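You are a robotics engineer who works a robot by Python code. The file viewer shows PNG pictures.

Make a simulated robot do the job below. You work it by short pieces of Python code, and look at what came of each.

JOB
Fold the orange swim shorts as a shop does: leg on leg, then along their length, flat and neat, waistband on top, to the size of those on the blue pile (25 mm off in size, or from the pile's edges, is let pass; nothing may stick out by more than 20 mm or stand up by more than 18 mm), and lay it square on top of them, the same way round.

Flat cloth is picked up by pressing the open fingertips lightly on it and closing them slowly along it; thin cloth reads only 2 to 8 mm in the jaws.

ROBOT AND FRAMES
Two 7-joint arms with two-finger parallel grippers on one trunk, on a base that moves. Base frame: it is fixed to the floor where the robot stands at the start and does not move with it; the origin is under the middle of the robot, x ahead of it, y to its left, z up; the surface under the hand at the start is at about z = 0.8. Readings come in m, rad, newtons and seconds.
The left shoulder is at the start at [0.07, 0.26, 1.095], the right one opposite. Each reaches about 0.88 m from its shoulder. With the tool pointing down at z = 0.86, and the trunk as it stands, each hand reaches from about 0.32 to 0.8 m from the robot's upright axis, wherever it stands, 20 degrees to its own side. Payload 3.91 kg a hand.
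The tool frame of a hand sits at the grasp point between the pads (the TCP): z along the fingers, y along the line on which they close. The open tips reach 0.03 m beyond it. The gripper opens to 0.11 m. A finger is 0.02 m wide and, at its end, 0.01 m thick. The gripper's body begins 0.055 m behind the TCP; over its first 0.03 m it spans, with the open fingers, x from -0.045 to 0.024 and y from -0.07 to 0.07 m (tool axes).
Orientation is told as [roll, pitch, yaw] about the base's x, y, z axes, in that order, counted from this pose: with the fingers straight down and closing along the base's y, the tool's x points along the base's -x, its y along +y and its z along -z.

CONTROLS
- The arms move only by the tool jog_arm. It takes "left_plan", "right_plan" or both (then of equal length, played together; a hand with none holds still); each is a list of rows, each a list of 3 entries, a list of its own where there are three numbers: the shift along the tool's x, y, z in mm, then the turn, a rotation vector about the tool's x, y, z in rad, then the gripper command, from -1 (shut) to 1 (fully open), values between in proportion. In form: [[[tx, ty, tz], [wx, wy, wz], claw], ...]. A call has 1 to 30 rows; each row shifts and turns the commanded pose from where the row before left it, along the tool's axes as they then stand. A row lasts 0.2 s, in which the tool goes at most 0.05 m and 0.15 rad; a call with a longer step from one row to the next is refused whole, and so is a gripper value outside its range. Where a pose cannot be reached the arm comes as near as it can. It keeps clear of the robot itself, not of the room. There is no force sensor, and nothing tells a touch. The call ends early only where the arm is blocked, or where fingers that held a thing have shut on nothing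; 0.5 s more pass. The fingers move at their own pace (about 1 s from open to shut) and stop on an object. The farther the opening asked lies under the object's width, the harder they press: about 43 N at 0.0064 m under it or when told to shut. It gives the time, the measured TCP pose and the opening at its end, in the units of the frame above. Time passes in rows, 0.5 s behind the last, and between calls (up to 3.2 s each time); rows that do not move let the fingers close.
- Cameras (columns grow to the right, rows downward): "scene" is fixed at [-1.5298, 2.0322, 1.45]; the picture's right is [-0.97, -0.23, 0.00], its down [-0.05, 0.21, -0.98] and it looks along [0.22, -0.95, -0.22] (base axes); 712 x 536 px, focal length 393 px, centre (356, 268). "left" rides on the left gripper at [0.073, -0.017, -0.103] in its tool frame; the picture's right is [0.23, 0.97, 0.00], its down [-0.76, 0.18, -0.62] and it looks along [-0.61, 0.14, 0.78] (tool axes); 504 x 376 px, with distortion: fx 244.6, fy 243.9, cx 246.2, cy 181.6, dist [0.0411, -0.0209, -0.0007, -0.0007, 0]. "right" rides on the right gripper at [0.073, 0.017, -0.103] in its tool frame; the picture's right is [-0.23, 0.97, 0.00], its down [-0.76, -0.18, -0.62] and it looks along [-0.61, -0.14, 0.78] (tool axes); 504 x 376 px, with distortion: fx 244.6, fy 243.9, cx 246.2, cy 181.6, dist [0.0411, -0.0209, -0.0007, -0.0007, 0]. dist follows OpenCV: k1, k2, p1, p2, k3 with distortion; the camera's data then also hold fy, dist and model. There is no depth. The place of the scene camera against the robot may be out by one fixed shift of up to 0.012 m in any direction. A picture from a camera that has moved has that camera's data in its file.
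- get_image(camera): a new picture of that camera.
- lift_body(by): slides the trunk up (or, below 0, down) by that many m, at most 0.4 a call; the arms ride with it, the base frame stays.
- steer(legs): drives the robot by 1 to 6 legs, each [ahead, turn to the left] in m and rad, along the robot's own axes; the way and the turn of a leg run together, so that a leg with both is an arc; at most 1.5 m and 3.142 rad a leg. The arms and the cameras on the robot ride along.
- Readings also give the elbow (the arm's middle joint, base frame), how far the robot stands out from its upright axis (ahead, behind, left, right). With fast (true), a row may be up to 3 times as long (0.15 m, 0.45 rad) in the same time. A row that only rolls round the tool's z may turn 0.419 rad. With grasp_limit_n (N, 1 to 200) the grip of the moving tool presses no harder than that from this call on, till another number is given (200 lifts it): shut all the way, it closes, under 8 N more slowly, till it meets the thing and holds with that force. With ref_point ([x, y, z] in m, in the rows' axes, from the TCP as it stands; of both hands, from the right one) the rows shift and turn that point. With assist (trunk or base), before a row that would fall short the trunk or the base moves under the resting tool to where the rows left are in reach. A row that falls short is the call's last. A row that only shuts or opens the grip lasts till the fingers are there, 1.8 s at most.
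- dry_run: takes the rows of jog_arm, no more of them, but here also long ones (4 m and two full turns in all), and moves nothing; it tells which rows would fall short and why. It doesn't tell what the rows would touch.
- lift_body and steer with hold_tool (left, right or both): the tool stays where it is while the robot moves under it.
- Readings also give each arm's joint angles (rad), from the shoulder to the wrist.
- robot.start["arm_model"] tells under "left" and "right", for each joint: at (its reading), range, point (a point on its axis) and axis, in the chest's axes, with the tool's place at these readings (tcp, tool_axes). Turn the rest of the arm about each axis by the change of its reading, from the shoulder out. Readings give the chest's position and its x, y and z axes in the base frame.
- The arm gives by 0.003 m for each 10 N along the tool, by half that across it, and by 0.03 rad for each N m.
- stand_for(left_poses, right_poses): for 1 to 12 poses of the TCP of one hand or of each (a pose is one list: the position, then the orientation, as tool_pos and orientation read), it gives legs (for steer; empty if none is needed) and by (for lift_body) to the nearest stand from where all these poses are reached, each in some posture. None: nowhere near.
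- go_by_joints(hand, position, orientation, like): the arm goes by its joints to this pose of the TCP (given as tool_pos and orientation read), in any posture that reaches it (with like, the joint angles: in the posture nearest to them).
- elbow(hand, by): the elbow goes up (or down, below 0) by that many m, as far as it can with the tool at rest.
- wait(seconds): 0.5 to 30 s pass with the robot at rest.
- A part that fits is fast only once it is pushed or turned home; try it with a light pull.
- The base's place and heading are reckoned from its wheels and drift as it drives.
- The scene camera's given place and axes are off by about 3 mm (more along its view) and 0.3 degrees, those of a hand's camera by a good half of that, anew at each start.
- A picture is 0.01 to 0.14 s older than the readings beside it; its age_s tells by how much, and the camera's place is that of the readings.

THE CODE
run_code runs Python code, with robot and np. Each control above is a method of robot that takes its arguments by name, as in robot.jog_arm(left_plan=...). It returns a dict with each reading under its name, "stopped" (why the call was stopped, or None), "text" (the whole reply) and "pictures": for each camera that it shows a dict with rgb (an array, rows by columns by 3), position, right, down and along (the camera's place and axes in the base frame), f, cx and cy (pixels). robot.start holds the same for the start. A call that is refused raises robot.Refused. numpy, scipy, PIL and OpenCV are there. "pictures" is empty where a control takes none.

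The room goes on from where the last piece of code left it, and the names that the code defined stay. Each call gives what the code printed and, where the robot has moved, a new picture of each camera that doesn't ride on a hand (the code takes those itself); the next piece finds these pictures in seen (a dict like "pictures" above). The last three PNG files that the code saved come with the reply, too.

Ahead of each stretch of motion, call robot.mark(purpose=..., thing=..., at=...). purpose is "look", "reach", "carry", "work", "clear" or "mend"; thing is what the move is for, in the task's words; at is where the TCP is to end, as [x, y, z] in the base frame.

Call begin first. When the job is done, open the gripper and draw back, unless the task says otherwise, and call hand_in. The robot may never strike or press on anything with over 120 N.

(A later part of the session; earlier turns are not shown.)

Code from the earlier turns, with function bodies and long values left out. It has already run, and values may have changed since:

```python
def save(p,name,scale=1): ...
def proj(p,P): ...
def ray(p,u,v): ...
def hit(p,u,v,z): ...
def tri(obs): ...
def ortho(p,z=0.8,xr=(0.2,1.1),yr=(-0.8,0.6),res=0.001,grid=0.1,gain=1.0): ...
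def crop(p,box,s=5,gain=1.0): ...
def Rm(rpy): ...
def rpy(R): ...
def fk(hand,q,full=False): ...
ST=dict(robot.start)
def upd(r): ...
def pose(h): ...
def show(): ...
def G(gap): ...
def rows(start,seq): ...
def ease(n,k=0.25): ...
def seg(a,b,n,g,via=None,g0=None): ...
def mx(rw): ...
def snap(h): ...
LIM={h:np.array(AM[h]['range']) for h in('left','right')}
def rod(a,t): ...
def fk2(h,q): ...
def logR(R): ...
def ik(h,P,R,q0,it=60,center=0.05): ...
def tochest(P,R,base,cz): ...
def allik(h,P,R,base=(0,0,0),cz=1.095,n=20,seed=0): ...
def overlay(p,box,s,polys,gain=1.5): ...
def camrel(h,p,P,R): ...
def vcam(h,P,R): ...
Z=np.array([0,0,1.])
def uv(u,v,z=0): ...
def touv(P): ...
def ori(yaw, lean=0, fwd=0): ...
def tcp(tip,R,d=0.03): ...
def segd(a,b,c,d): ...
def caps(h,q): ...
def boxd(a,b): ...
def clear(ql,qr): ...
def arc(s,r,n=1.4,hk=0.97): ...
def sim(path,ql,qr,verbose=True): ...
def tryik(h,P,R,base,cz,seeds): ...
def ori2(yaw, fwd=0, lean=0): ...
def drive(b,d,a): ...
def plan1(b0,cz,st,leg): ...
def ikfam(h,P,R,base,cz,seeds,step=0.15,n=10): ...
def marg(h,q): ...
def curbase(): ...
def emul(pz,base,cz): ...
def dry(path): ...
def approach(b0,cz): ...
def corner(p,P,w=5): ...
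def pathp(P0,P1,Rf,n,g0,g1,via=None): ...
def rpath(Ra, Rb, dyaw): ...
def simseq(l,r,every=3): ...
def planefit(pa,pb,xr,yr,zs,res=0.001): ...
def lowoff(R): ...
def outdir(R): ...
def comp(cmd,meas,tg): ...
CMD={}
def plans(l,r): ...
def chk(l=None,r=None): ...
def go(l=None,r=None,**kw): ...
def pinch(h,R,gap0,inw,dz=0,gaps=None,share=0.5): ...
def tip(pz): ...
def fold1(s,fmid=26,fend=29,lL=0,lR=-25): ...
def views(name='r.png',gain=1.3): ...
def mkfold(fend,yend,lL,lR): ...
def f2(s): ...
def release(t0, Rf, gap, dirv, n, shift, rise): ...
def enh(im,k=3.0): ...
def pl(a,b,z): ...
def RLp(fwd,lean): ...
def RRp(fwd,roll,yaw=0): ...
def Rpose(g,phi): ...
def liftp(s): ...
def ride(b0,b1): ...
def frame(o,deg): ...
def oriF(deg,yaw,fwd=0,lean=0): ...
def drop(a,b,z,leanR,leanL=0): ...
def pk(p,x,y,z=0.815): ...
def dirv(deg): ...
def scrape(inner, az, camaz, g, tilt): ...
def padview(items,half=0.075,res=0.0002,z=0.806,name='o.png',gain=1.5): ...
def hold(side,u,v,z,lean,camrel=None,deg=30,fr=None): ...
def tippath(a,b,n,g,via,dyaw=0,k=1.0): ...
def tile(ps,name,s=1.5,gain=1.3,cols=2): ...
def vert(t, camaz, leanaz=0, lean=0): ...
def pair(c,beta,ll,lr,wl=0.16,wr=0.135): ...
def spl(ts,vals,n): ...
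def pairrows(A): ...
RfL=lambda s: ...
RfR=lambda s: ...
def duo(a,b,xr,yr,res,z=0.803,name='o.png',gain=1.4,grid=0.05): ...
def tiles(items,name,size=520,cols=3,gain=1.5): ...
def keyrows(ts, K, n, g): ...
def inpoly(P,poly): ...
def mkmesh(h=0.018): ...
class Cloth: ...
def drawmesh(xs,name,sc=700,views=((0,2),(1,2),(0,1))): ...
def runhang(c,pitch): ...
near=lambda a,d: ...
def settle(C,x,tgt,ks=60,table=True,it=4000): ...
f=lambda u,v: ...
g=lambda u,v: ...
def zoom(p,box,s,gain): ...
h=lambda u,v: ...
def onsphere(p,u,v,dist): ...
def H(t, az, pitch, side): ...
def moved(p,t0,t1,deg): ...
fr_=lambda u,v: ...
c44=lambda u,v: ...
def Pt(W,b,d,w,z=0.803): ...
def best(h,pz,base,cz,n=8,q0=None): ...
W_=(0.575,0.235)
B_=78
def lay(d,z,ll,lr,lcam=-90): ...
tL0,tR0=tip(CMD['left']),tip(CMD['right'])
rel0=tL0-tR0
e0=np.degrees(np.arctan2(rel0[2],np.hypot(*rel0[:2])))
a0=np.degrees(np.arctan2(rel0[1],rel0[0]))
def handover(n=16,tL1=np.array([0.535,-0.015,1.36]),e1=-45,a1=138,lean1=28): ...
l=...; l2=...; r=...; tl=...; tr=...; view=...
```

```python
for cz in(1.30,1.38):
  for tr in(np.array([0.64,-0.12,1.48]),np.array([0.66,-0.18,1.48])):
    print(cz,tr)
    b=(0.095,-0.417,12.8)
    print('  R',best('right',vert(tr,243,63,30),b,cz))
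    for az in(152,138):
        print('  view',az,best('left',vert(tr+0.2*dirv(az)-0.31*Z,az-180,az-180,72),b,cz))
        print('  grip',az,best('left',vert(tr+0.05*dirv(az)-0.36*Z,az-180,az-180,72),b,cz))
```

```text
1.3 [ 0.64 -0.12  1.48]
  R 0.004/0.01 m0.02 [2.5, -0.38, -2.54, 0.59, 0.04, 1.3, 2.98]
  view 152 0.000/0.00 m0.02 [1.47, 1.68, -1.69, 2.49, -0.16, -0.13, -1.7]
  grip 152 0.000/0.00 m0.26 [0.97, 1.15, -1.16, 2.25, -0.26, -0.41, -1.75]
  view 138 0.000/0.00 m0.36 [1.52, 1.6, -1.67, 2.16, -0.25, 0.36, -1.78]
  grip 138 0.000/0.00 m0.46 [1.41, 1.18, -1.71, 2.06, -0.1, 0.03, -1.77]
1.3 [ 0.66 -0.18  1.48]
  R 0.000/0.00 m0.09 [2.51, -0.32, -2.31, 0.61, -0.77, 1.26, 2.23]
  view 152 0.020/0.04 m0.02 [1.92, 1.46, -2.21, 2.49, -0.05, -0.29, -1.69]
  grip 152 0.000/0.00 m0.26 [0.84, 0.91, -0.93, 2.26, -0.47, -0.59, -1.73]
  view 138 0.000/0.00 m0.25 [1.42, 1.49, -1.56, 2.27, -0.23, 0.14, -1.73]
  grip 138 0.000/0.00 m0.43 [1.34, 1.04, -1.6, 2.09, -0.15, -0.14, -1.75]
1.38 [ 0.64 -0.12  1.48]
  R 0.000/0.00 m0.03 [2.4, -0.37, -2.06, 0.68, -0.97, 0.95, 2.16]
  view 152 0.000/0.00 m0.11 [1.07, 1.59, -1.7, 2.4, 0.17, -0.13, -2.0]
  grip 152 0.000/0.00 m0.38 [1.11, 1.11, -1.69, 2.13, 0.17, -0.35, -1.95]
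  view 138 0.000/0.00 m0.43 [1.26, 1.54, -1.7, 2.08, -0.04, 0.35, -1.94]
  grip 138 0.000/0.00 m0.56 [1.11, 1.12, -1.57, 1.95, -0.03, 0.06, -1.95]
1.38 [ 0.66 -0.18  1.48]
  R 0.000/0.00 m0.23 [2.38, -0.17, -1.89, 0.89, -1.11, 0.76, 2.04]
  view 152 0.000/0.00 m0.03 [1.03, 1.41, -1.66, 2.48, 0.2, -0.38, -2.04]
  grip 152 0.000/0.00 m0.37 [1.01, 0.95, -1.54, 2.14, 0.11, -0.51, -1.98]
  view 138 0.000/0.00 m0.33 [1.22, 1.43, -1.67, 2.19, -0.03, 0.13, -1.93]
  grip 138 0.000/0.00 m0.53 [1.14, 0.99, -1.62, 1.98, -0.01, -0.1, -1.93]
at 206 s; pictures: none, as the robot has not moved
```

```python
robot.mark(purpose='mend',thing='orange swim shorts: hang them from one waist corner to take the other',at=[0.64,-0.18,1.50])
res=upd(robot.lift_body(by=0.13));print(res['stopped'])
for h in CMD:CMD[h]=(CMD[h][0]+0.13*Z,CMD[h][1])
show();print([(pose(h)[0]-CMD[h][0]).round(4) for h in CMD])
tL0,tR0=tip(CMD['left']),tip(CMD['right']);rel0=tL0-tR0
def handover(n,tL1,e1,a1,lean1,cam1,laz1):
    l=[];r=[]
    for s in ease(n):
        e=np.radians(e0+(e1-e0)*s);a=a0+(a1-a0)*s;rad=np.linalg.norm(rel0)+(0.168-np.linalg.norm(rel0))*min(1,2*s)
        tl=tL0+(tL1-tL0)*s;tr=tl-rad*(np.cos(e)*dirv(a)+np.sin(e)*Z)
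        az=-10+(laz1+10)*s;c=243+(cam1-243)*s
        l.append((*vert(tl,az,az,56+8*s),-1));r.append((*vert(tr,c,c-180,74+(lean1-74)*s),-1))
    return l,r
l,r=handover(15,np.array([0.572,-0.085,1.36]),-45,131,28,233,-36)
tl=tip(l[-1][:2]);tr=tip(r[-1][:2]);print(tl,tr)
l+=[(*l[-1][:2],G(0.05))];r+=[r[-1]]
view=vert(tr+0.22*dirv(141)-0.29*Z,-39,-39,76)
l2=tippath(l[-1][:2],view,10,G(0.11),tl+0.13*dirv(141)+0.0*Z)
l+=l2;r+=[r[-1]]*len(l2)
print(mx(rows(CMD['left'],l)),mx(rows(CMD['right'],r)),len(l));ok=chk(l,r);w,_,_=simseq(l,r,5)
if ok and w<0.003:
    go(l,r);show();L49,R49,S49=views()
    crop(S49,(40,140,220,315),6,1.4).save('s.png')
```

```text
None
left [0.5857, 0.0035, 1.5177] [0.003, 0.976, 2.972] gap 0.0038 q [2.665, 0.846, -1.979, 1.758, -1.004, 0.246, -0.862] el [0.177, 0.141, 1.564]
right [0.6479, -0.0633, 1.345] [0.007, -1.288, 1.091] gap 0.0019 q [2.107, -0.108, -2.019, 1.466, -0.215, -0.382, 2.395] el [0.523, -0.514, 1.507]
base [0.0949, -0.4173, 0.224] chest [0.0934, -0.4147, 1.3279] t 208.2 stopped None
[array([ 0.   , -0.001, -0.001]), array([ 0.001,  0.001, -0.001])]
[ 0.572 -0.085  1.36 ] [ 0.65  -0.175  1.479]
(np.float64(33.21308177510783), np.float64(0.03860137562315623)) (np.float64(25.21472311963786), np.float64(0.06679585166759983)) 26
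right hand would fall short: row 14 (row 14: the arm would meet the robot's body; short by 0.005 m and 0.017 rad; the last pose is in reach with the trunk moved by 0.05 m; with assist the robot looks for a place from which the rows are in reach)
 0 L 0.000 0.00 [ 2.47  0.89 -1.66  1.74 -1.2   0.18 -0.94] R 0.000 0.00 [ 1.78 -0.02 -1.5   1.44 -0.55 -0.48  1.98] arm 0.118 chest 0.245
 5 L 0.000 0.00 [ 2.28  1.01 -1.5   1.95 -1.11  0.13 -0.97] R 0.000 0.00 [ 1.92  0.06 -1.36  1.31 -1.01 -0.19  2.06] arm 0.103 chest 0.241
10 L 0.000 0.00 [ 2.05  1.12 -1.38  2.11 -0.95  0.1  -1.08] R 0.000 0.00 [ 2.32 -0.12 -1.69  0.89 -1.2   0.48  2.09] arm 0.128 chest 0.202
15 L 0.000 0.00 [ 1.89  1.15 -1.32  2.17 -0.85  0.1  -1.16] R 0.000 0.00 [ 2.52 -0.35 -2.23  0.67 -0.97  1.12  2.27] arm 0.128 chest 0.175
20 L 0.000 0.00 [ 1.65  1.51 -1.25  2.31 -0.61  0.2  -1.35] R 0.000 0.00 [ 2.52 -0.35 -2.23  0.67 -0.97  1.12  2.28] arm 0.225 chest 0.175
25 L 0.000 0.00 [ 1.16  1.6  -1.47  2.33 -0.05  0.13 -1.82] R 0.000 0.00 [ 2.52 -0.35 -2.23  0.67 -0.97  1.12  2.28] arm 0.252 chest 0.175
at 209 s; pictures: scene
```

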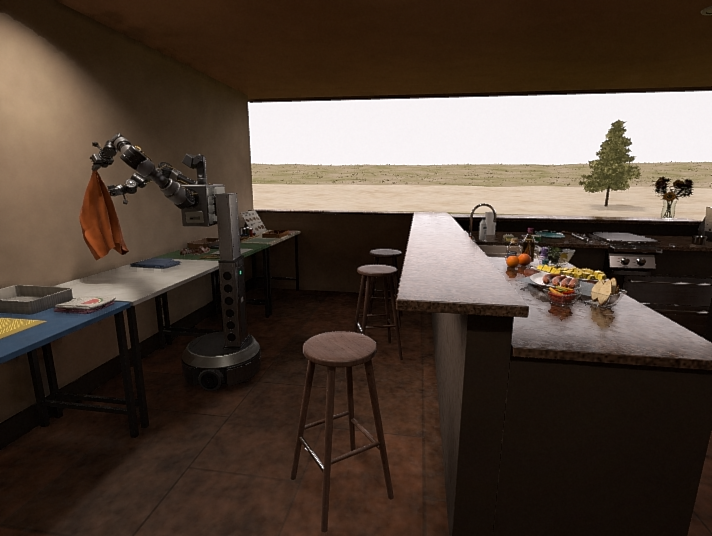

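```python
l,r=handover(15,np.array([0.565,-0.125,1.355]),-45,131,28,233,-36)
tl=tip(l[-1][:2]);tr=tip(r[-1][:2]);print(tl,tr)
l+=[(*l[-1][:2],G(0.05))];r+=[r[-1]]
view=vert(tr+0.21*dirv(139)-0.29*Z,-41,-41,74)
l2=tippath(l[-1][:2],view,10,G(0.11),tl+0.13*dirv(139)+0.0*Z)
l+=l2;r+=[r[-1]]*len(l2)
print(mx(rows(CMD['left'],l)),mx(rows(CMD['right'],r)),len(l));ok=chk(l,r);w,_,_=simseq(l,r,5)
if ok and w<0.003:
    robot.mark(purpose='mend',thing='orange swim shorts: hang them from one waist corner to take the other',at=view[0].round(3).tolist())
    go(l,r);show();L49,R49,S49=views()
    crop(S49,(40,140,220,315),6,1.4).save('s.png')
```

```text
[ 0.565 -0.125  1.355] [ 0.643 -0.215  1.474]
(np.float64(33.213036988507994), np.float64(0.03860137562315623)) (np.float64(27.546050225032264), np.float64(0.06679585166759983)) 26
every row is in reach
 0 L 0.000 0.00 [ 2.47  0.89 -1.66  1.75 -1.2   0.18 -0.93] R 0.000 0.00 [ 1.78 -0.02 -1.5   1.45 -0.55 -0.49  1.98] arm 0.118 chest 0.245
 5 L 0.000 0.00 [ 2.29  0.99 -1.5   1.98 -1.11  0.11 -0.92] R 0.000 0.00 [ 1.92  0.1  -1.36  1.38 -1.01 -0.19  2.08] arm 0.103 chest 0.246
10 L 0.000 0.00 [ 2.06  1.07 -1.38  2.19 -0.95  0.03 -0.97] R 0.000 0.00 [ 2.32  0.01 -1.65  1.09 -1.19  0.42  2.16] arm 0.128 chest 0.215
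15 L 0.000 0.00 [ 1.91  1.09 -1.32  2.26 -0.86 -0.01 -1.04] R 0.000 0.00 [ 2.51 -0.18 -1.97  0.88 -1.19  0.87  2.16] arm 0.128 chest 0.195
20 L 0.000 0.00 [ 1.67  1.45 -1.25  2.4  -0.64  0.1  -1.27] R 0.000 0.00 [ 2.52 -0.18 -1.97  0.88 -1.18  0.88  2.17] arm 0.223 chest 0.195
25 L 0.000 0.00 [ 1.16  1.51 -1.43  2.4  -0.12  0.01 -1.8 ] R 0.000 0.00 [ 2.52 -0.18 -1.97  0.88 -1.18  0.88  2.17] arm 0.252 chest 0.195
left meas-cmd mm [-0.283 -1.037 -0.563] rot [0.001 0.001 0.002]
right meas-cmd mm [ 0.64   0.003 -0.482] rot [0.002 0.001 0.003]
left [0.4624, -0.059, 1.1915] [-0.002, 1.29, 2.426] gap 0.1099 q [1.855, 1.487, -2.176, 2.4, -0.049, -0.005, -1.798] el [0.078, 0.232, 1.326]
right [0.6351, -0.2259, 1.4998] [0.002, -0.49, 0.927] gap 0.0019 q [2.59, -0.157, -2.152, 1.025, -0.853, 0.967, 2.417] el [0.403, -0.525, 1.633]
base [0.0948, -0.4173, 0.224] chest [0.093, -0.4155, 1.3271] t 217.5 stopped None
at 219 s; pictures: scene, r.png, s.png
```

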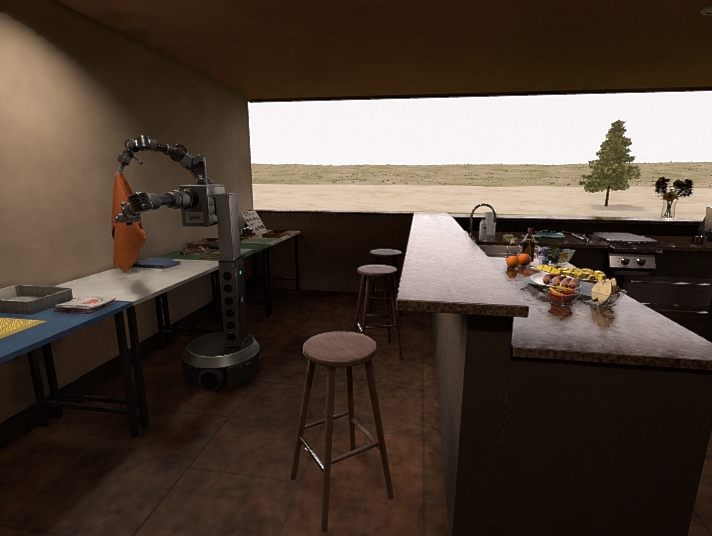

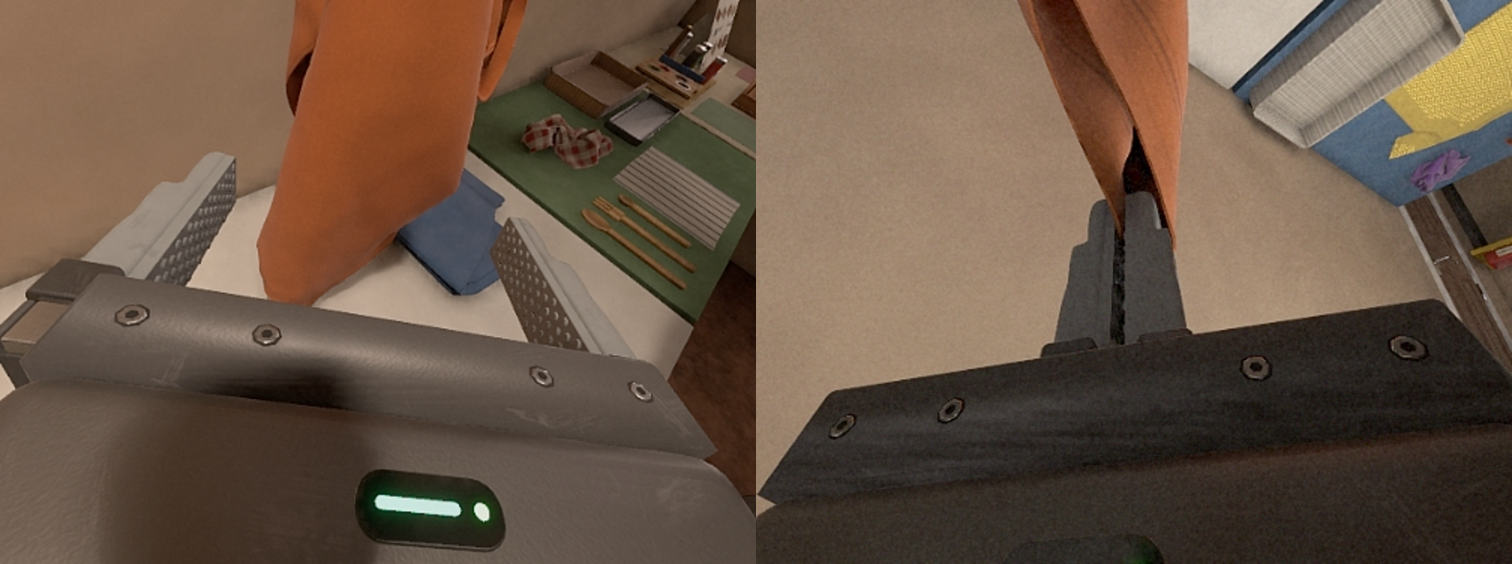

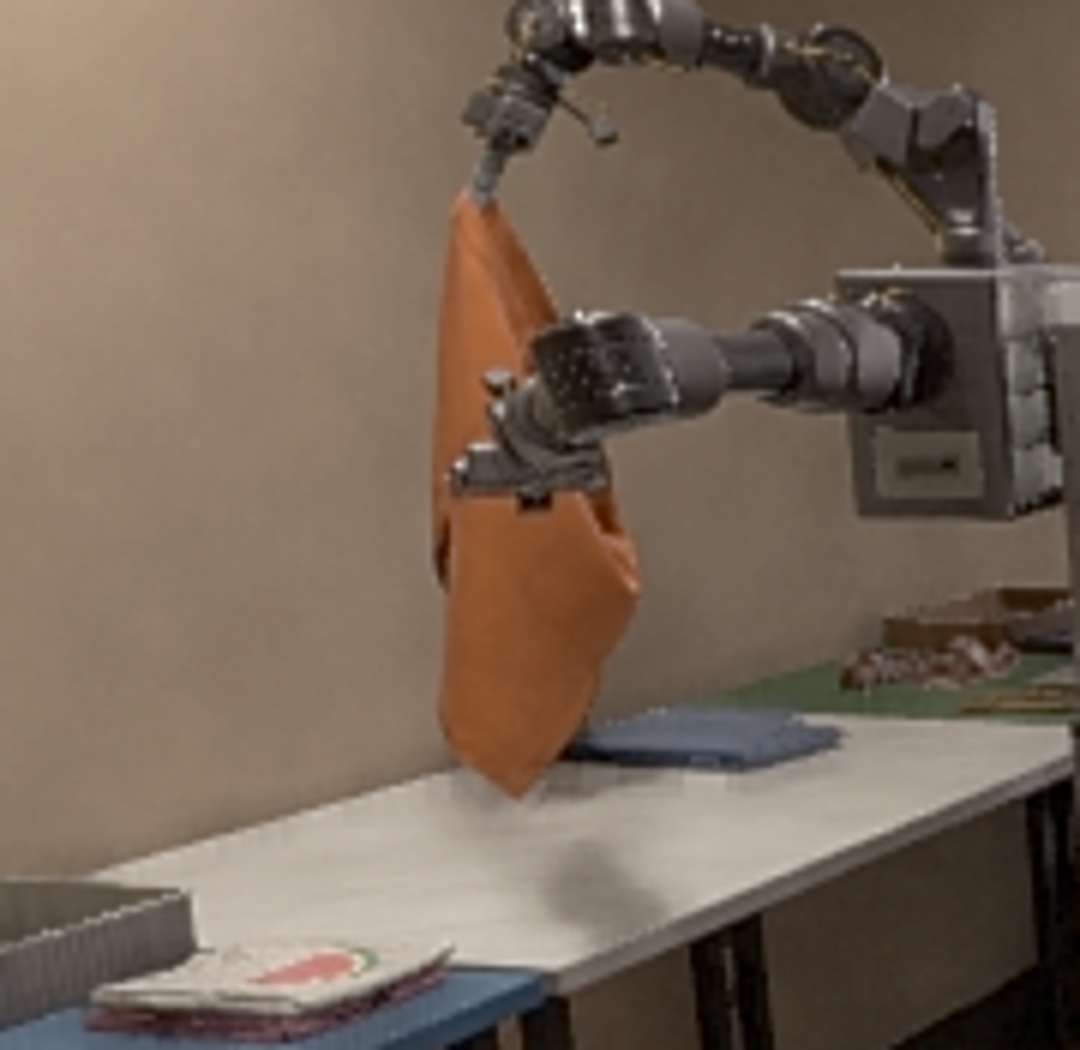

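```python
L49,R49,S49=views()
zoom(L49,(170,0,400,215),5,1.5).save('a.png');zoom(R49,(130,0,360,215),5,1.7).save('b.png');zoom(S49,(100,160,165,280),9,1.5).save('c.png')
print(L49['position'],R49['position'])
```

```text
[0.414 0.005 1.289] [ 0.555 -0.306  1.557]
at 224 s; pictures: a.png, b.png, c.png
```

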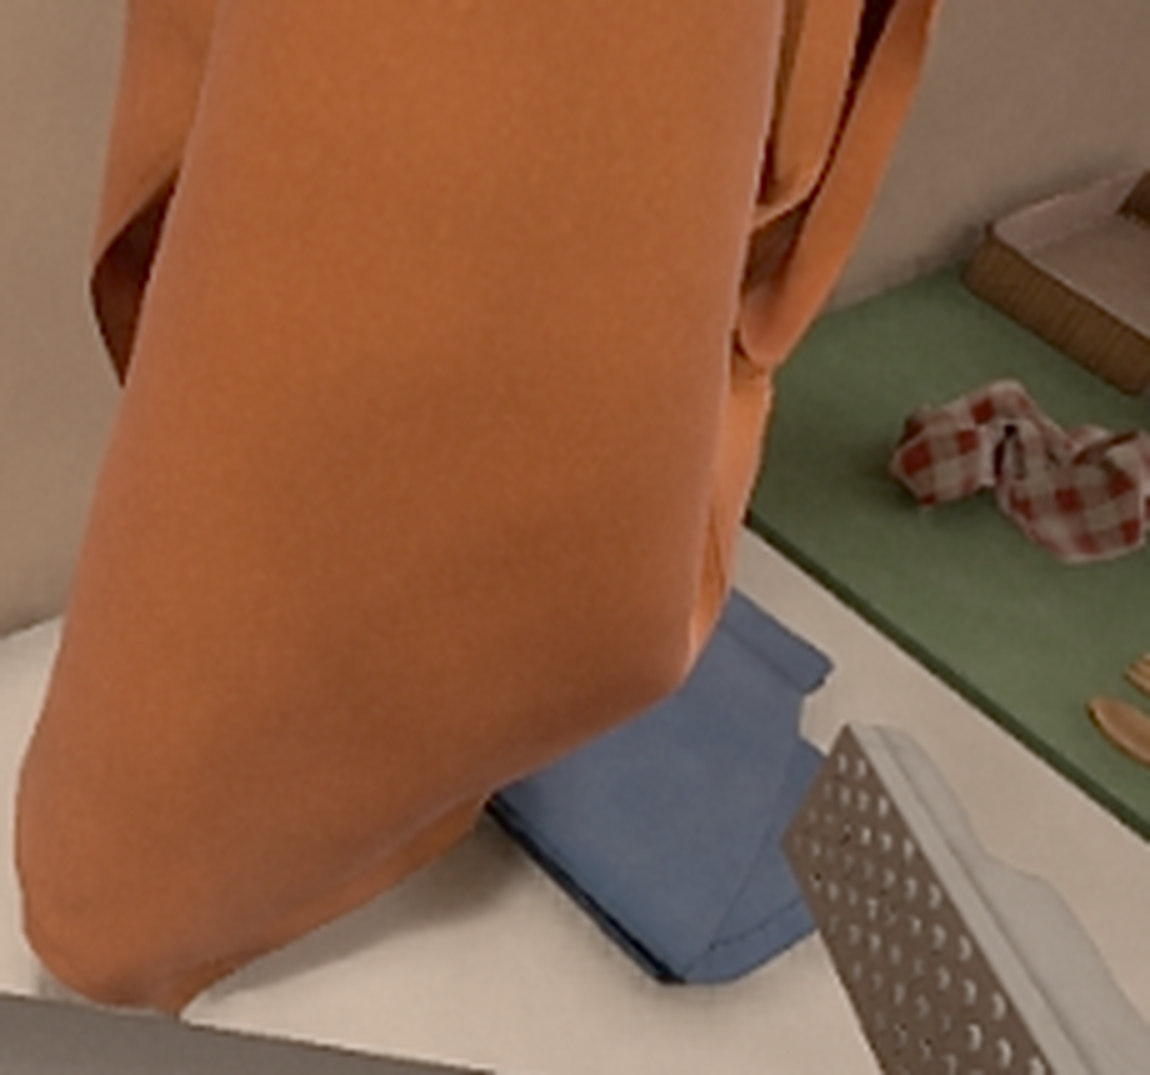

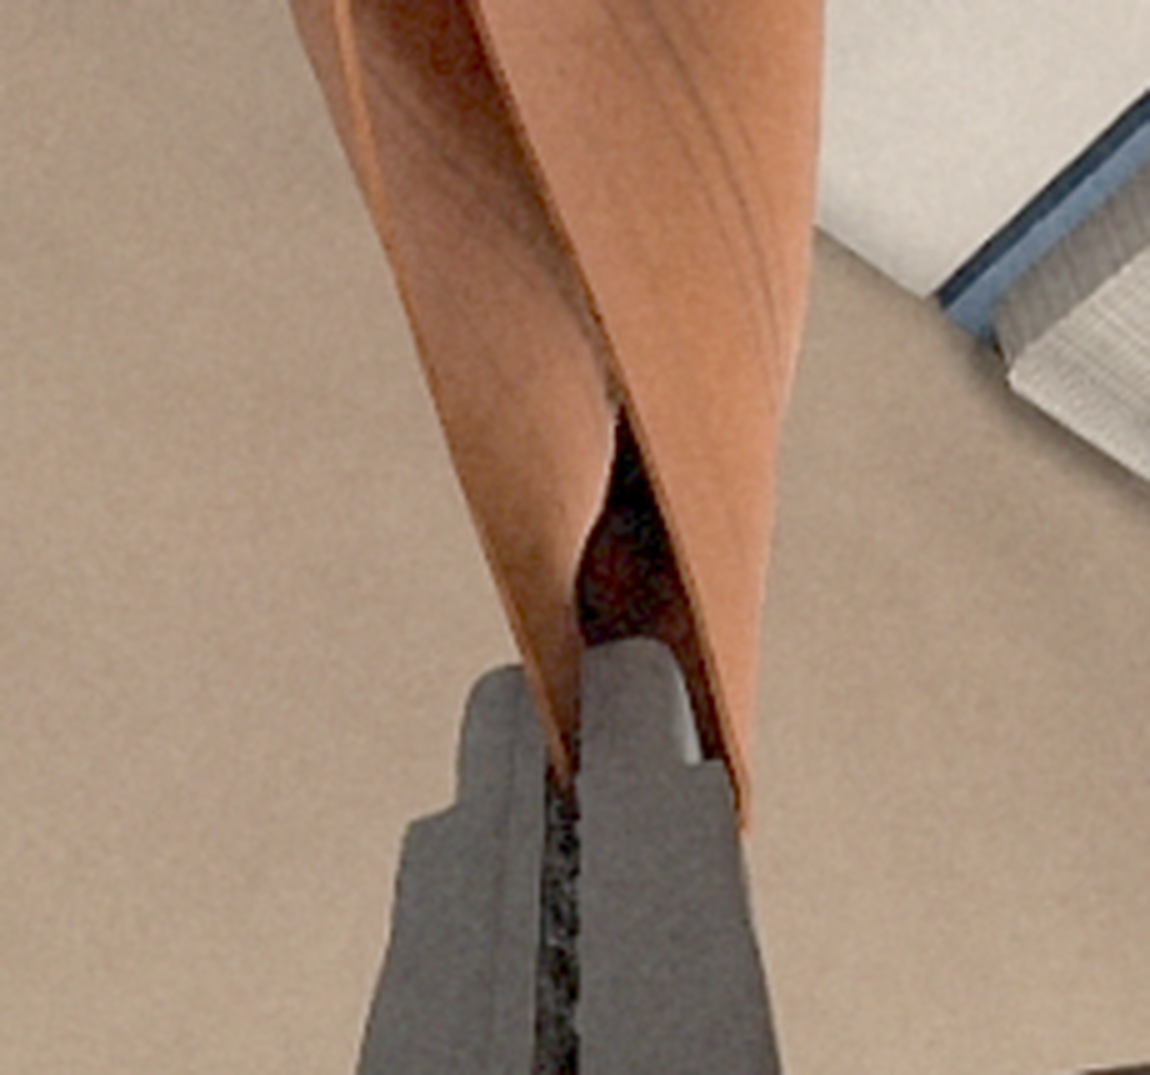

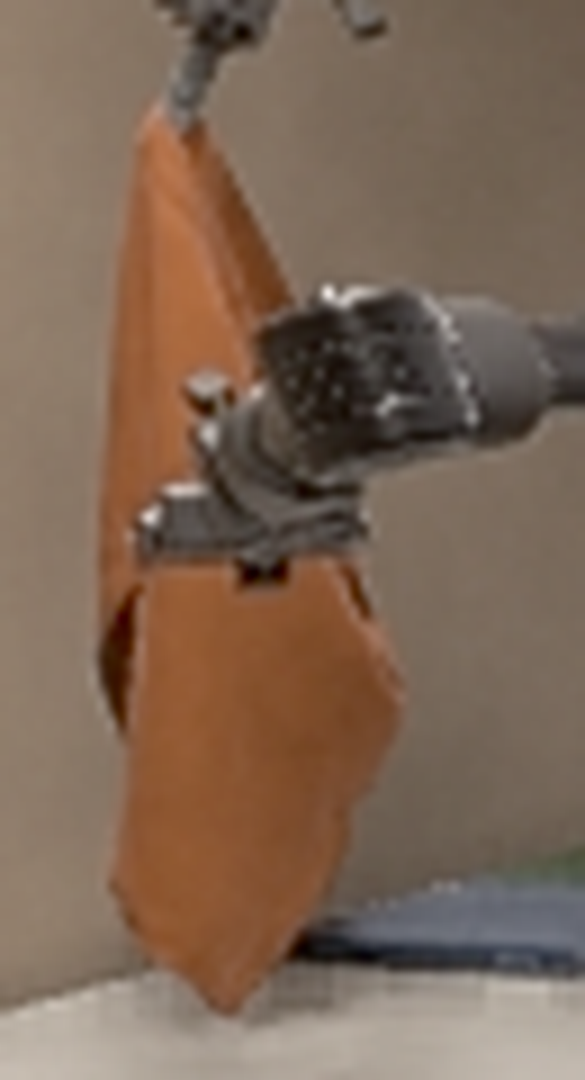

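```python
tr=tip(pose('right'));print(tr)
for n,(a,b),(c,d) in(('corner',(690,670),(400,705)),('bottom',(175,1015),(228,1015)),('left hem',(20,800),(112,885)),('B hem',(92,285),(100,655)),('loop',(765,365),(368,618))):
    X,e=tri([(L49,170+a/5,b/5),(S49,100+c/9,160+d/9)]);print(n,X,np.round(e,3),'dist',np.linalg.norm(X-tr).round(3))
for dist in(0.36,0.39,0.42,0.45):
  for (a,b) in((690,670),(765,365)):
    d=ray(L49,170+a/5,b/5);o=L49['position']-tr;bb=o@d;disc=bb*bb-o@o+dist**2
    if disc>0:
        X=L49['position']+d*(-bb+np.sqrt(disc));u,v=proj(S49,X);print(dist,(a,b),X,((u-100)*9).round(),((v-160)*9).round())
```

```text
[ 0.644 -0.215  1.473]
corner [ 0.54  -0.285  1.051] [0.004 0.004] dist 0.44
bottom [ 0.613 -0.163  0.83 ] [0.001 0.001] dist 0.646
left hem [ 0.666 -0.124  0.936] [0.001 0.001] dist 0.545
B hem [ 0.687 -0.16   1.105] [0.002 0.002] dist 0.375
loop [ 0.588 -0.321  1.115] [0.001 0.001] dist 0.378
0.36 (690, 670) [ 0.486 -0.156  1.155] 312.0 595.0
0.36 (765, 365) [ 0.574 -0.294  1.129] 355.0 605.0
0.39 (690, 670) [ 0.512 -0.215  1.106] 349.0 650.0
0.39 (765, 365) [ 0.597 -0.337  1.106] 374.0 627.0
0.42 (690, 670) [ 0.531 -0.257  1.071] 375.0 688.0
0.42 (765, 365) [ 0.618 -0.374  1.086] 391.0 646.0
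0.45 (690, 670) [ 0.547 -0.293  1.041] 397.0 719.0
0.45 (765, 365) [ 0.636 -0.409  1.067] 405.0 663.0
at 224 s; pictures: none, as the robot has not moved
```

```python
b=(0.095,-0.417,12.8)
for cz in(1.327,1.42):
  for t in((0.64,-0.28,1.485),(0.66,-0.33,1.485),(0.70,-0.33,1.485)):
    t=np.array(t)
    print(cz,t,'R',best('right',vert(t,228,318,14),b,cz,n=0))
    for az in(145,175):
        c=t+0.12*dirv(az)-0.345*Z
        print('     grip',az,best('left',vert(c,az-180,az-180,65),b,cz,n=0),' view',best('left',vert(c+0.08*dirv(az)+0.04*Z,az-180,az-180,65),b,cz,n=0)[:16])
```

```text
1.327 [ 0.64  -0.28   1.485] R 0.027/0.11 m0.02 [2.42, -0.26, -2.55, 0.57, 1.08, 1.99, -2.12]
     grip 145 0.000/0.00 m0.04 [1.38, 0.96, -1.64, 2.47, -0.32, -0.71, -1.52]  view 0.038/0.07 m0.02
     grip 175 0.026/0.02 m0.02 [1.12, 0.38, -1.58, 2.49, -0.0, -1.85, -1.69]  view 0.107/0.04 m0.02
1.327 [ 0.66  -0.33   1.485] R 0.028/0.14 m0.02 [2.43, -0.16, -2.55, 0.65, 1.21, 1.99, -2.05]
     grip 145 0.000/0.00 m0.09 [1.43, 0.76, -1.67, 2.42, -0.36, -0.83, -1.41]  view 0.038/0.06 m0.02
     grip 175 0.000/0.00 m0.06 [1.07, 0.26, -1.51, 2.45, -0.04, -1.92, -1.73]  view 0.071/0.00 m0.02
1.327 [ 0.7   -0.33   1.485] R 0.044/0.20 m0.02 [2.36, -0.13, -2.55, 0.58, 1.32, 1.99, -2.0]
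     grip 145 0.000/0.00 m0.22 [1.43, 0.73, -1.65, 2.29, -0.36, -0.73, -1.43]  view 0.007/0.01 m0.02
     grip 175 0.000/0.00 m0.17 [1.14, 0.28, -1.56, 2.34, 0.13, -1.79, -1.84]  view 0.036/0.00 m0.02
1.42 [ 0.64  -0.28   1.485] R 0.016/0.06 m0.02 [2.63, -0.38, -2.55, 1.11, -0.85, 1.27, 2.39]
     grip 145 0.000/0.00 m0.18 [1.02, 0.94, -1.63, 2.33, 0.02, -0.65, -1.99]  view 0.011/0.02 m0.02
     grip 175 0.000/0.00 m0.07 [-0.16, -0.3, -0.72, 2.45, 1.07, -1.01, 1.98]  view 0.056/0.08 m0.02
1.42 [ 0.66  -0.33   1.485] R 0.007/0.02 m0.02 [2.53, -0.38, -2.55, 0.94, -1.34, 1.24, 1.89]
     grip 145 0.000/0.00 m0.23 [1.05, 0.78, -1.65, 2.29, 0.02, -0.77, -1.95]  view 0.009/0.01 m0.02
     grip 175 0.000/0.00 m0.07 [-0.1, -0.33, -0.86, 2.32, 1.18, -0.89, 2.01]  view 0.029/0.05 m0.02
1.42 [ 0.7   -0.33   1.485] R 0.020/0.07 m0.02 [2.43, -0.38, -2.55, 0.79, -1.45, 1.17, 1.75]
     grip 145 0.000/0.00 m0.35 [1.13, 0.73, -1.66, 2.17, -0.04, -0.69, -1.86]  view 0.000/0.00 m0.10
     grip 175 0.000/0.00 m0.31 [0.89, 0.25, -1.33, 2.21, -0.95, -1.68, -1.03]  view 0.000/0.00 m0.02
at 224 s; pictures: none, as the robot has not moved
```

```python
def feas(h,pz,base,cz,q0):
    P,R=tochest(*pz,(base[0],base[1],np.radians(base[2])),cz);q,e,r,pts=ik(h,P,R,q0,45);lo,hi=LIM[h].T
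    return q,e+0.3*r,np.minimum(q-lo,hi-q).min()
qR,qL=ST['right_joint angles'],ST['left_joint angles'];off=np.array([0.588,-0.321,1.115])-tr
import itertools,time
t0=time.time();out=[]
for cz in(1.327,1.42):
  for x,y,D,lean in itertools.product((0.64,0.70,0.76),(-0.22,-0.28,-0.34,-0.40),(-20,-35,-50),(28,40)):
    t=np.array([x,y,1.48]);q,e,m=feas('right',vert(t,233+D,53+D,lean),b,cz,qR)
    if e>0.002:continue
    c=t+rod(Z,np.radians(D))@off;bestaz=None
    for az in(40,25,10,-5,-20):
        q2,e2,m2=feas('left',vert(c,az,az,60),b,cz,qL)
        if e2<0.002:
            q3,e3,m3=feas('left',vert(c-0.05*dirv(az)+0.03*Z,az,az,60),b,cz,q2)
            if e3<0.002:bestaz=az;break
    if bestaz is not None:out.append((bestaz-(53+D),cz,x,y,D,lean,bestaz,round(m,2),round(m2,2),q.round(2).tolist(),q2.round(2).tolist()))
out.sort(key=lambda a:-a[0]);print(time.time()-t0)
for o in out[:16]:print(o)
```

```text
6.953384160995483
(7, 1.42, 0.7, -0.22, -50, 40, 10, np.float64(0.02), np.float64(0.21), [2.35, -0.34, -1.89, 0.92, -1.45, 0.25, 2.95], [0.77, 0.34, -1.23, 2.2, -0.66, -1.8, -1.29])
(7, 1.42, 0.76, -0.28, -50, 28, 10, np.float64(0.03), np.float64(0.3), [2.32, -0.37, -2.36, 0.6, -1.32, 0.82, 2.67], [1.06, 0.2, -1.64, 1.95, 0.02, -1.71, -1.55])
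(7, 1.42, 0.76, -0.28, -50, 40, 10, np.float64(0.03), np.float64(0.3), [2.29, -0.17, -1.87, 0.96, -1.43, 0.15, 2.84], [1.06, 0.2, -1.64, 1.95, 0.02, -1.71, -1.55])
(7, 1.42, 0.76, -0.34, -50, 28, 10, np.float64(0.05), np.float64(0.26), [2.34, -0.1, -2.04, 0.93, -1.42, 0.48, 2.71], [1.04, 0.04, -1.61, 1.84, -0.06, -1.75, -1.5])
(7, 1.42, 0.76, -0.34, -50, 40, 10, np.float64(0.06), np.float64(0.26), [2.33, 0.01, -1.88, 1.25, -1.4, 0.13, 2.94], [1.04, 0.04, -1.61, 1.84, -0.06, -1.75, -1.5])
(7, 1.42, 0.76, -0.4, -50, 28, 10, np.float64(0.07), np.float64(0.24), [2.38, 0.09, -2.01, 1.18, -1.39, 0.42, 2.77], [1.02, -0.11, -1.6, 1.69, -0.12, -1.77, -1.45])
(7, 1.42, 0.76, -0.4, -50, 40, 10, np.float64(0.03), np.float64(0.24), [2.38, 0.17, -1.9, 1.45, -1.38, 0.12, 2.97], [1.02, -0.11, -1.6, 1.69, -0.12, -1.77, -1.45])
(-8, 1.327, 0.7, -0.34, -50, 28, -5, np.float64(0.04), np.float64(0.17), [2.58, -0.21, -2.24, 0.86, -1.43, 0.84, 2.65], [1.23, 0.12, -1.74, 2.23, 0.51, -1.84, -2.01])
(-8, 1.327, 0.7, -0.34, -50, 40, -5, np.float64(0.04), np.float64(0.17), [2.57, -0.05, -1.95, 1.2, -1.43, 0.39, 2.9], [1.23, 0.12, -1.74, 2.23, 0.51, -1.84, -2.01])
(-8, 1.327, 0.76, -0.28, -50, 40, -5, np.float64(0.02), np.float64(0.2), [2.47, -0.38, -2.43, 0.63, -1.22, 0.8, 2.74], [1.95, -0.1, -2.12, 2.12, -1.26, -0.96, 0.44])
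(-8, 1.327, 0.76, -0.34, -50, 40, -5, np.float64(0.03), np.float64(0.32), [2.46, -0.12, -2.01, 0.87, -1.44, 0.39, 2.66], [1.09, 0.11, -1.55, 2.04, 0.64, -1.68, -2.36])
(-8, 1.327, 0.76, -0.4, -50, 28, -5, np.float64(0.08), np.float64(0.3), [2.51, -0.15, -2.39, 0.75, -1.39, 0.89, 2.48], [1.1, -0.04, -1.57, 1.92, 0.56, -1.71, -2.27])
(-8, 1.327, 0.76, -0.4, -50, 40, -5, np.float64(0.06), np.float64(0.3), [2.51, 0.07, -1.99, 1.13, -1.41, 0.34, 2.73], [1.1, -0.04, -1.57, 1.92, 0.56, -1.71, -2.27])
(-8, 1.42, 0.7, -0.28, -50, 28, -5, np.float64(0.03), np.float64(0.31), [2.39, -0.21, -1.98, 0.98, -1.44, 0.51, 2.87], [0.97, 0.34, -1.5, 2.2, -0.49, -1.59, -1.31])
(-8, 1.42, 0.7, -0.34, -50, 28, -5, np.float64(0.04), np.float64(0.34), [2.43, -0.02, -1.95, 1.27, -1.4, 0.45, 2.96], [0.95, 0.17, -1.51, 2.1, -0.48, -1.67, -1.33])
(-8, 1.42, 0.7, -0.4, -50, 28, -5, np.float64(0.02), np.float64(0.3), [2.45, 0.15, -1.91, 1.46, -1.42, 0.39, 2.98], [0.95, 0.01, -1.54, 1.98, -0.46, -1.71, -1.32])
at 224 s; pictures: none, as the robot has not moved
```

```python
cz=ST['chest position'][2];dz=0.08
up=lambda p,d:(p[0]+d*Z,p[1])
tR=np.array([0.745,-0.325,1.50]);D=-48
c=tR+rod(Z,np.radians(D))@off;print('corner',c)
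for az,back,pitch in((0,0.09,70),(-8,0.09,70),(5,0.08,62)):
    view=vert(c-back*dirv(az)+0.045*Z,az,az,pitch)
    r=tippath(up(CMD['right'],dz),vert(tR,233+D,53+D,36),14,-1,None)
    l=tippath(up(CMD['left'],dz),view,14,G(0.11),np.array([0.49,-0.25,1.24]))
    print(az,view[0])
    sim([('%d'%i,curbase(),cz+dz,l[i][:2],r[i][:2]) for i in(0,4,8,11,13)],qL,qR)
    print(dry([('',curbase(),cz+dz,l[i][:2],r[i][:2]) for i in range(14)]))
```

```text
corner [ 0.629 -0.355  1.142]
0 [ 0.511 -0.355  1.197]
0 L 0.000 0.00 [ 1.4   1.49 -1.7   2.43 -0.09 -0.06 -1.79] R 0.000 0.00 [ 2.52 -0.17 -1.97  0.9  -1.18  0.86  2.19] arm 0.252 chest 0.196
4 L 0.045 0.07 [ 1.02  1.11 -1.44  2.49 -0.01 -0.64 -1.88] R 0.000 0.00 [ 2.47 -0.1  -1.89  1.02 -1.28  0.61  2.38] arm 0.252 chest 0.168
8 L 0.039 0.03 [-0.04 -0.25 -0.26  2.49 -0.47 -1.28 -2.98] R 0.000 0.00 [ 2.44 -0.06 -1.89  1.09 -1.34  0.44  2.61] arm 0.252 chest 0.038
11 L 0.000 0.00 [ 0.6   0.08 -1.03  2.41 -1.   -1.94 -1.41] R 0.000 0.00 [ 2.41 -0.06 -1.92  1.09 -1.39  0.35  2.76] arm 0.211 chest 0.049
13 L 0.003 0.02 [ 0.4  -0.14 -0.78  2.32 -1.45 -1.99 -1.32] R 0.000 0.00 [ 2.4  -0.07 -1.93  1.08 -1.41  0.32  2.8 ] arm 0.199 chest 0.054
left hand would fall short: row 3, 4, 5, 6, 7, 8, 9, 10, 11, 12, 13, 14 (row 3: joint 4 at its end (1 is at the shoulder); short by 0.02 m and 0.035 rad; the last pose is in reach with the trunk moved by 0.05 m; with assist the robot looks for a place from which the rows are in reach)
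-8 [ 0.512 -0.339  1.197]
0 L 0.000 0.00 [ 1.4   1.49 -1.7   2.43 -0.09 -0.05 -1.79] R 0.000 0.00 [ 2.52 -0.17 -1.97  0.9  -1.18  0.86  2.19] arm 0.252 chest 0.196
4 L 0.038 0.06 [ 1.1   1.14 -1.51  2.49 -0.01 -0.58 -1.86] R 0.000 0.00 [ 2.47 -0.1  -1.89  1.02 -1.28  0.61  2.38] arm 0.252 chest 0.173
8 L 0.040 0.00 [ 0.22  0.28 -0.75  2.49  0.13 -1.26 -2.87] R 0.000 0.00 [ 2.44 -0.06 -1.89  1.09 -1.34  0.44  2.61] arm 0.252 chest 0.067
11 L 0.021 0.11 [-0.1  -0.38 -0.22  2.49 -0.62 -1.32 -2.98] R 0.000 0.00 [ 2.41 -0.06 -1.92  1.09 -1.39  0.35  2.76] arm 0.252 chest 0.026
13 L 0.035 0.16 [-0.1  -0.38 -0.23  2.49 -0.6  -1.33 -2.98] R 0.000 0.00 [ 2.4  -0.07 -1.93  1.08 -1.41  0.32  2.8 ] arm 0.252 chest 0.026
left hand would fall short: row 3, 4, 5, 6, 7, 8, 9, 10, 11, 12, 13, 14 (row 3: joint 4 at its end (1 is at the shoulder); short by 0.016 m and 0.035 rad; another posture of the arm reaches the last pose; with assist the robot looks for a place from which the rows are in reach)
5 [ 0.523 -0.364  1.201]
0 L 0.000 0.00 [ 1.41  1.49 -1.7   2.43 -0.09 -0.06 -1.79] R 0.000 0.00 [ 2.52 -0.17 -1.97  0.9  -1.18  0.86  2.19] arm 0.252 chest 0.196
4 L 0.049 0.07 [ 1.27  1.09 -1.68  2.49 -0.01 -0.7  -1.75] R 0.000 0.00 [ 2.47 -0.1  -1.89  1.02 -1.28  0.61  2.38] arm 0.252 chest 0.169
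8 L 0.032 0.02 [ 1.21  0.41 -1.69  2.49 -0.01 -1.71 -1.6 ] R 0.000 0.00 [ 2.44 -0.06 -1.89  1.09 -1.34  0.44  2.61] arm 0.246 chest 0.084
11 L 0.002 0.01 [ 1.82 -0.27 -2.55  2.36  1.18 -1.99 -1.54] R 0.000 0.00 [ 2.41 -0.06 -1.92  1.09 -1.39  0.35  2.76] arm 0.128 chest 0.065
13 L 0.011 0.04 [ 1.09  0.09 -1.62  2.24 -0.   -1.99 -1.59] R 0.000 0.00 [ 2.4  -0.07 -1.93  1.08 -1.41  0.32  2.8 ] arm 0.188 chest 0.079
left hand would fall short: row 3, 4, 5, 6, 7, 8, 9, 10, 11, 12, 13, 14 (row 3: joint 4 at its end (1 is at the shoulder); short by 0.024 m and 0.052 rad; the last pose is in reach with the trunk moved by 0.05 m; with assist the robot looks for a place from which the rows are in reach)
at 228 s; pictures: scene
```

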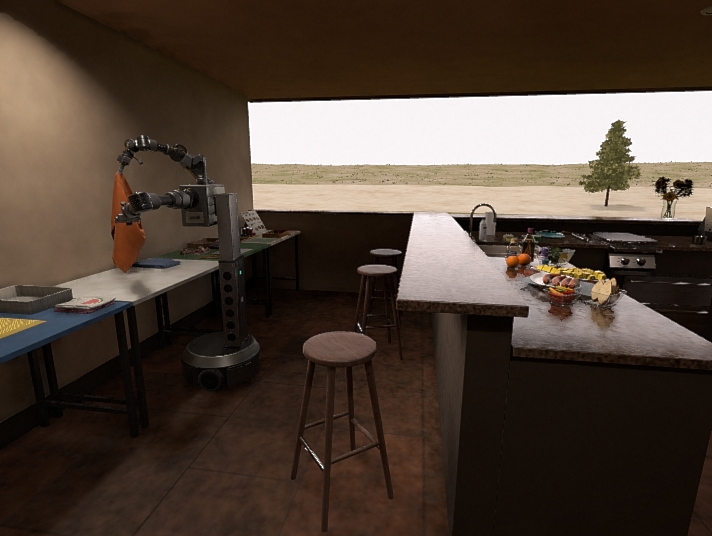

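```python
dz=0.09
for t,az,pitch in(((0.565,-0.25,1.17),-35,64),((0.56,-0.27,1.16),-30,66)):
    view=vert(t,az,az,pitch)
    r=tippath(up(CMD['right'],dz),vert(tR,233+D,53+D,36),12,-1,None)
    l=tippath(up(CMD['left'],dz),view,12,G(0.11),np.array([0.53,-0.15,1.2]))
    sim([('%d'%i,curbase(),cz+dz,l[i][:2],r[i][:2]) for i in(0,4,8,11)],qL,qR)
    print(dry([('',curbase(),cz+dz,l[i][:2],r[i][:2]) for i in range(12)]))
```

```text
0 L 0.000 0.00 [ 1.4   1.49 -1.7   2.4  -0.09 -0.02 -1.8 ] R 0.000 0.00 [ 2.51 -0.17 -1.97  0.91 -1.18  0.85  2.2 ] arm 0.252 chest 0.196
4 L 0.000 0.00 [ 1.15  1.25 -1.52  2.41 -0.12 -0.33 -1.83] R 0.000 0.00 [ 2.46 -0.08 -1.87  1.05 -1.29  0.55  2.44] arm 0.252 chest 0.200
8 L 0.000 0.00 [ 1.04  0.96 -1.42  2.37 -0.25 -0.63 -1.79] R 0.000 0.00 [ 2.41 -0.05 -1.89  1.12 -1.37  0.37  2.71] arm 0.252 chest 0.179
11 L 0.000 0.00 [ 1.    0.79 -1.35  2.33 -0.37 -0.77 -1.73] R 0.000 0.00 [ 2.38 -0.05 -1.92  1.12 -1.41  0.3   2.83] arm 0.252 chest 0.171
every row is in reach
0 L 0.000 0.00 [ 1.4   1.49 -1.7   2.4  -0.09 -0.02 -1.8 ] R 0.000 0.00 [ 2.51 -0.17 -1.97  0.91 -1.18  0.85  2.2 ] arm 0.252 chest 0.196
4 L 0.000 0.00 [ 1.12  1.23 -1.53  2.43 -0.07 -0.39 -1.86] R 0.000 0.00 [ 2.46 -0.08 -1.87  1.05 -1.29  0.55  2.44] arm 0.252 chest 0.196
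8 L 0.000 0.00 [ 0.95  0.91 -1.41  2.4  -0.12 -0.77 -1.9 ] R 0.000 0.00 [ 2.41 -0.05 -1.89  1.12 -1.37  0.37  2.71] arm 0.252 chest 0.156
11 L 0.000 0.00 [ 0.85  0.71 -1.33  2.35 -0.17 -0.96 -1.94] R 0.000 0.00 [ 2.38 -0.05 -1.92  1.12 -1.41  0.3   2.83] arm 0.252 chest 0.144
every row is in reach
at 228 s; pictures: scene
```

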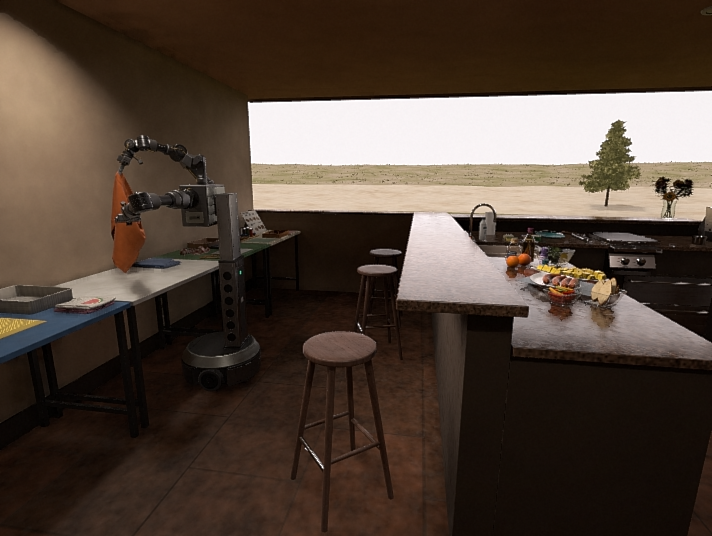

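```python
view=vert((0.555,-0.27,1.16),-30,-30,66)
robot.mark(purpose='mend',thing='orange swim shorts: turn the free waist corner to the left hand',at=view[0].round(3).tolist())
res=upd(robot.lift_body(by=0.09));print(res['stopped'])
for h in CMD:CMD[h]=up(CMD[h],0.09)
r=tippath(CMD['right'],vert(tR,233+D,53+D,36),14,-1,None)
l=tippath(CMD['left'],view,14,G(0.11),np.array([0.52,-0.15,1.2]))
print(mx(rows(CMD['left'],l)),mx(rows(CMD['right'],r)))
if chk(l,r):
    go(l,r);show();L50,R50,S50=views();zoom(S50,(90,150,165,280),8,1.5).save('s.png')
```

```text
None
(np.float64(21.437043312919812), np.float64(0.019722489700846595)) (np.float64(12.67425410034058), np.float64(0.07055354066239342))
every row is in reach
left meas-cmd mm [ 0.635 -1.303 -0.802] rot [ 0.002 -0.007  0.001]
right meas-cmd mm [ 0.866  0.637 -0.271] rot [-0.005 -0.002 -0.002]
left [0.5319, -0.2576, 1.1714] [-0.012, 1.157, 2.608] gap 0.1099 q [1.276, 0.663, -2.021, 2.36, 0.449, -0.969, -2.056] el [0.347, 0.125, 1.313]
right [0.7283, -0.3259, 1.524] [-0.007, -0.63, 0.089] gap 0.0019 q [2.466, -0.079, -2.108, 1.178, -1.236, 0.429, 2.923] el [0.447, -0.544, 1.7]
base [0.0949, -0.4173, 0.224] chest [0.0931, -0.4154, 1.4173] t 233.0 stopped None
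at 234 s; pictures: scene, r.png, s.png
```

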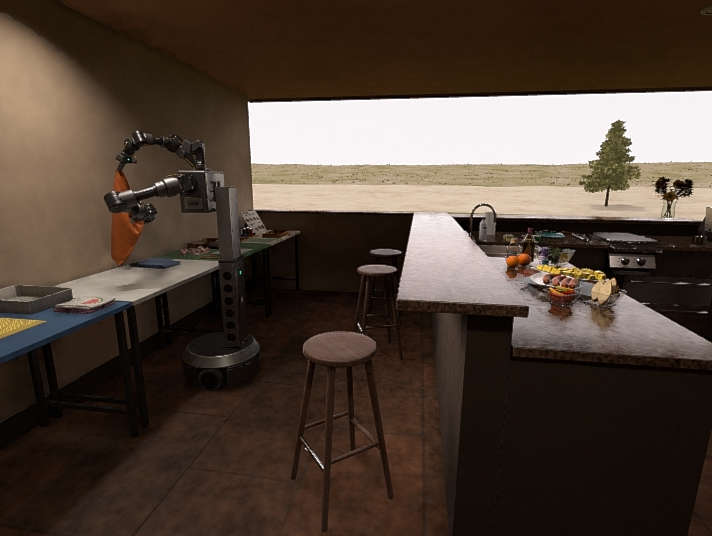

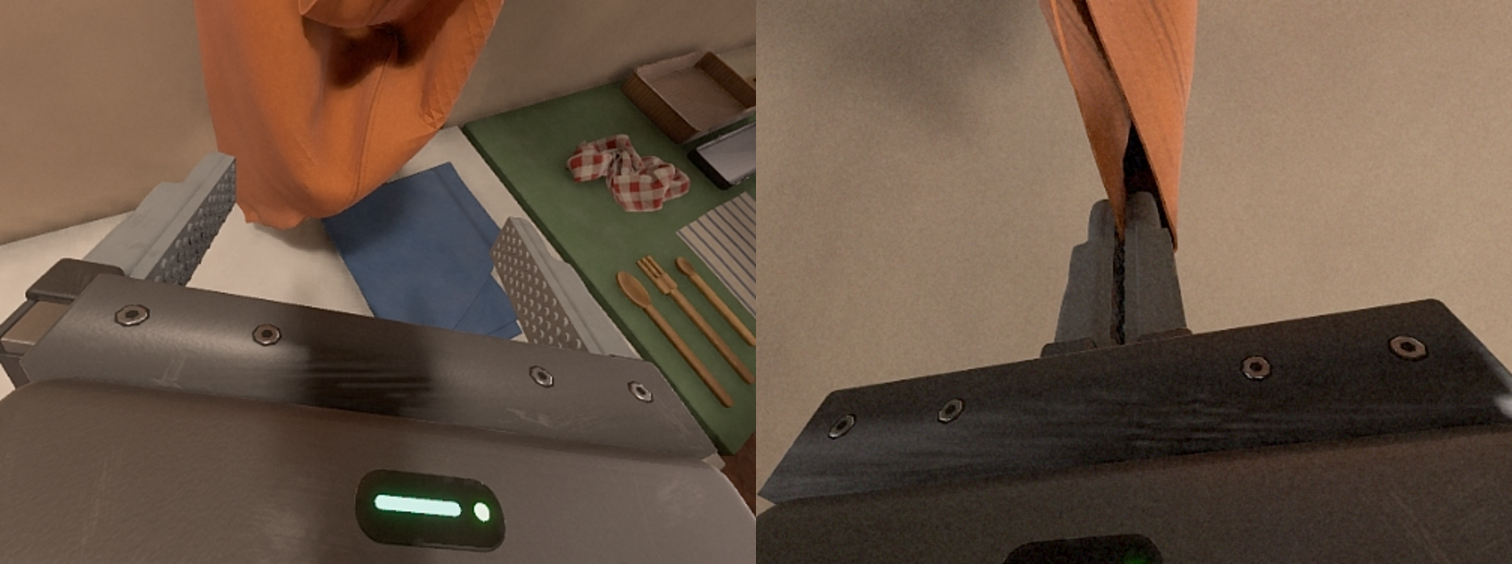

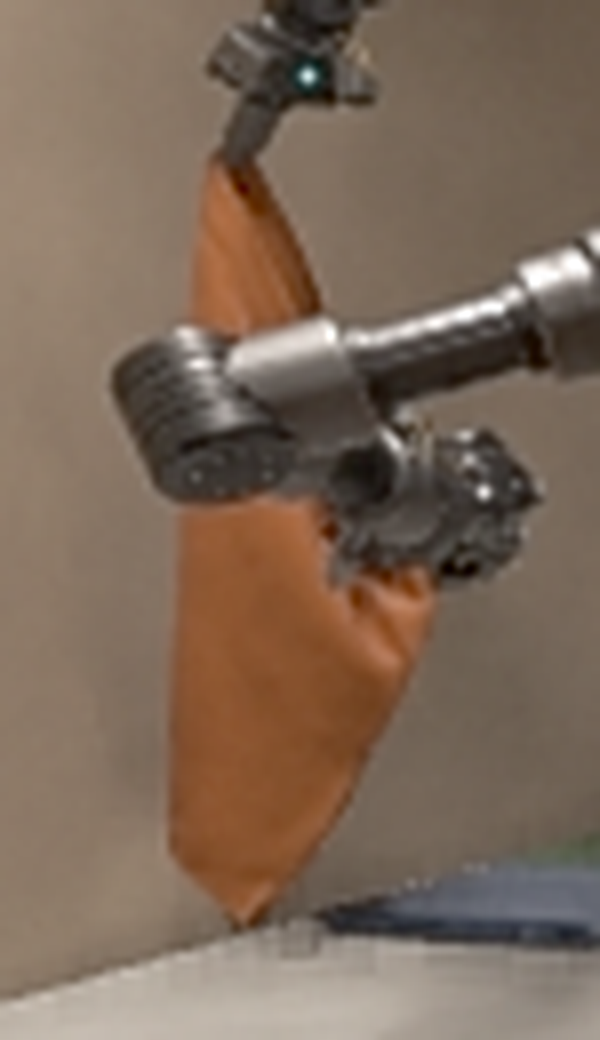

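```python
L50,R50,S50=views()
zoom(L50,(120,0,350,170),6,1.4).save('a.png')
L49m=moved(L49,tr,tip(pose('right')),-48)
zoom(L49,(270,0,380,150),8,1.6).save('b.png')
print(L50['position'],L49m['position'])
for n,X in(('corner',np.array([0.54,-0.285,1.051])),('loop',np.array([0.588,-0.321,1.115]))):
    Y=tip(pose('right'))+rod(Z,np.radians(-48))@(X-tr);u,v=proj(L50,Y);print(n,Y,(u-120)*6,v*6)
```

```text
[ 0.485 -0.21   1.279] [ 0.755 -0.007  1.316]
corner [ 0.624 -0.295  1.077] 618.2953292915468 775.8627315147564
loop [ 0.63  -0.354  1.141] 1030.7733504574762 392.44025079900416
at 239 s; pictures: s.png, a.png, b.png
```

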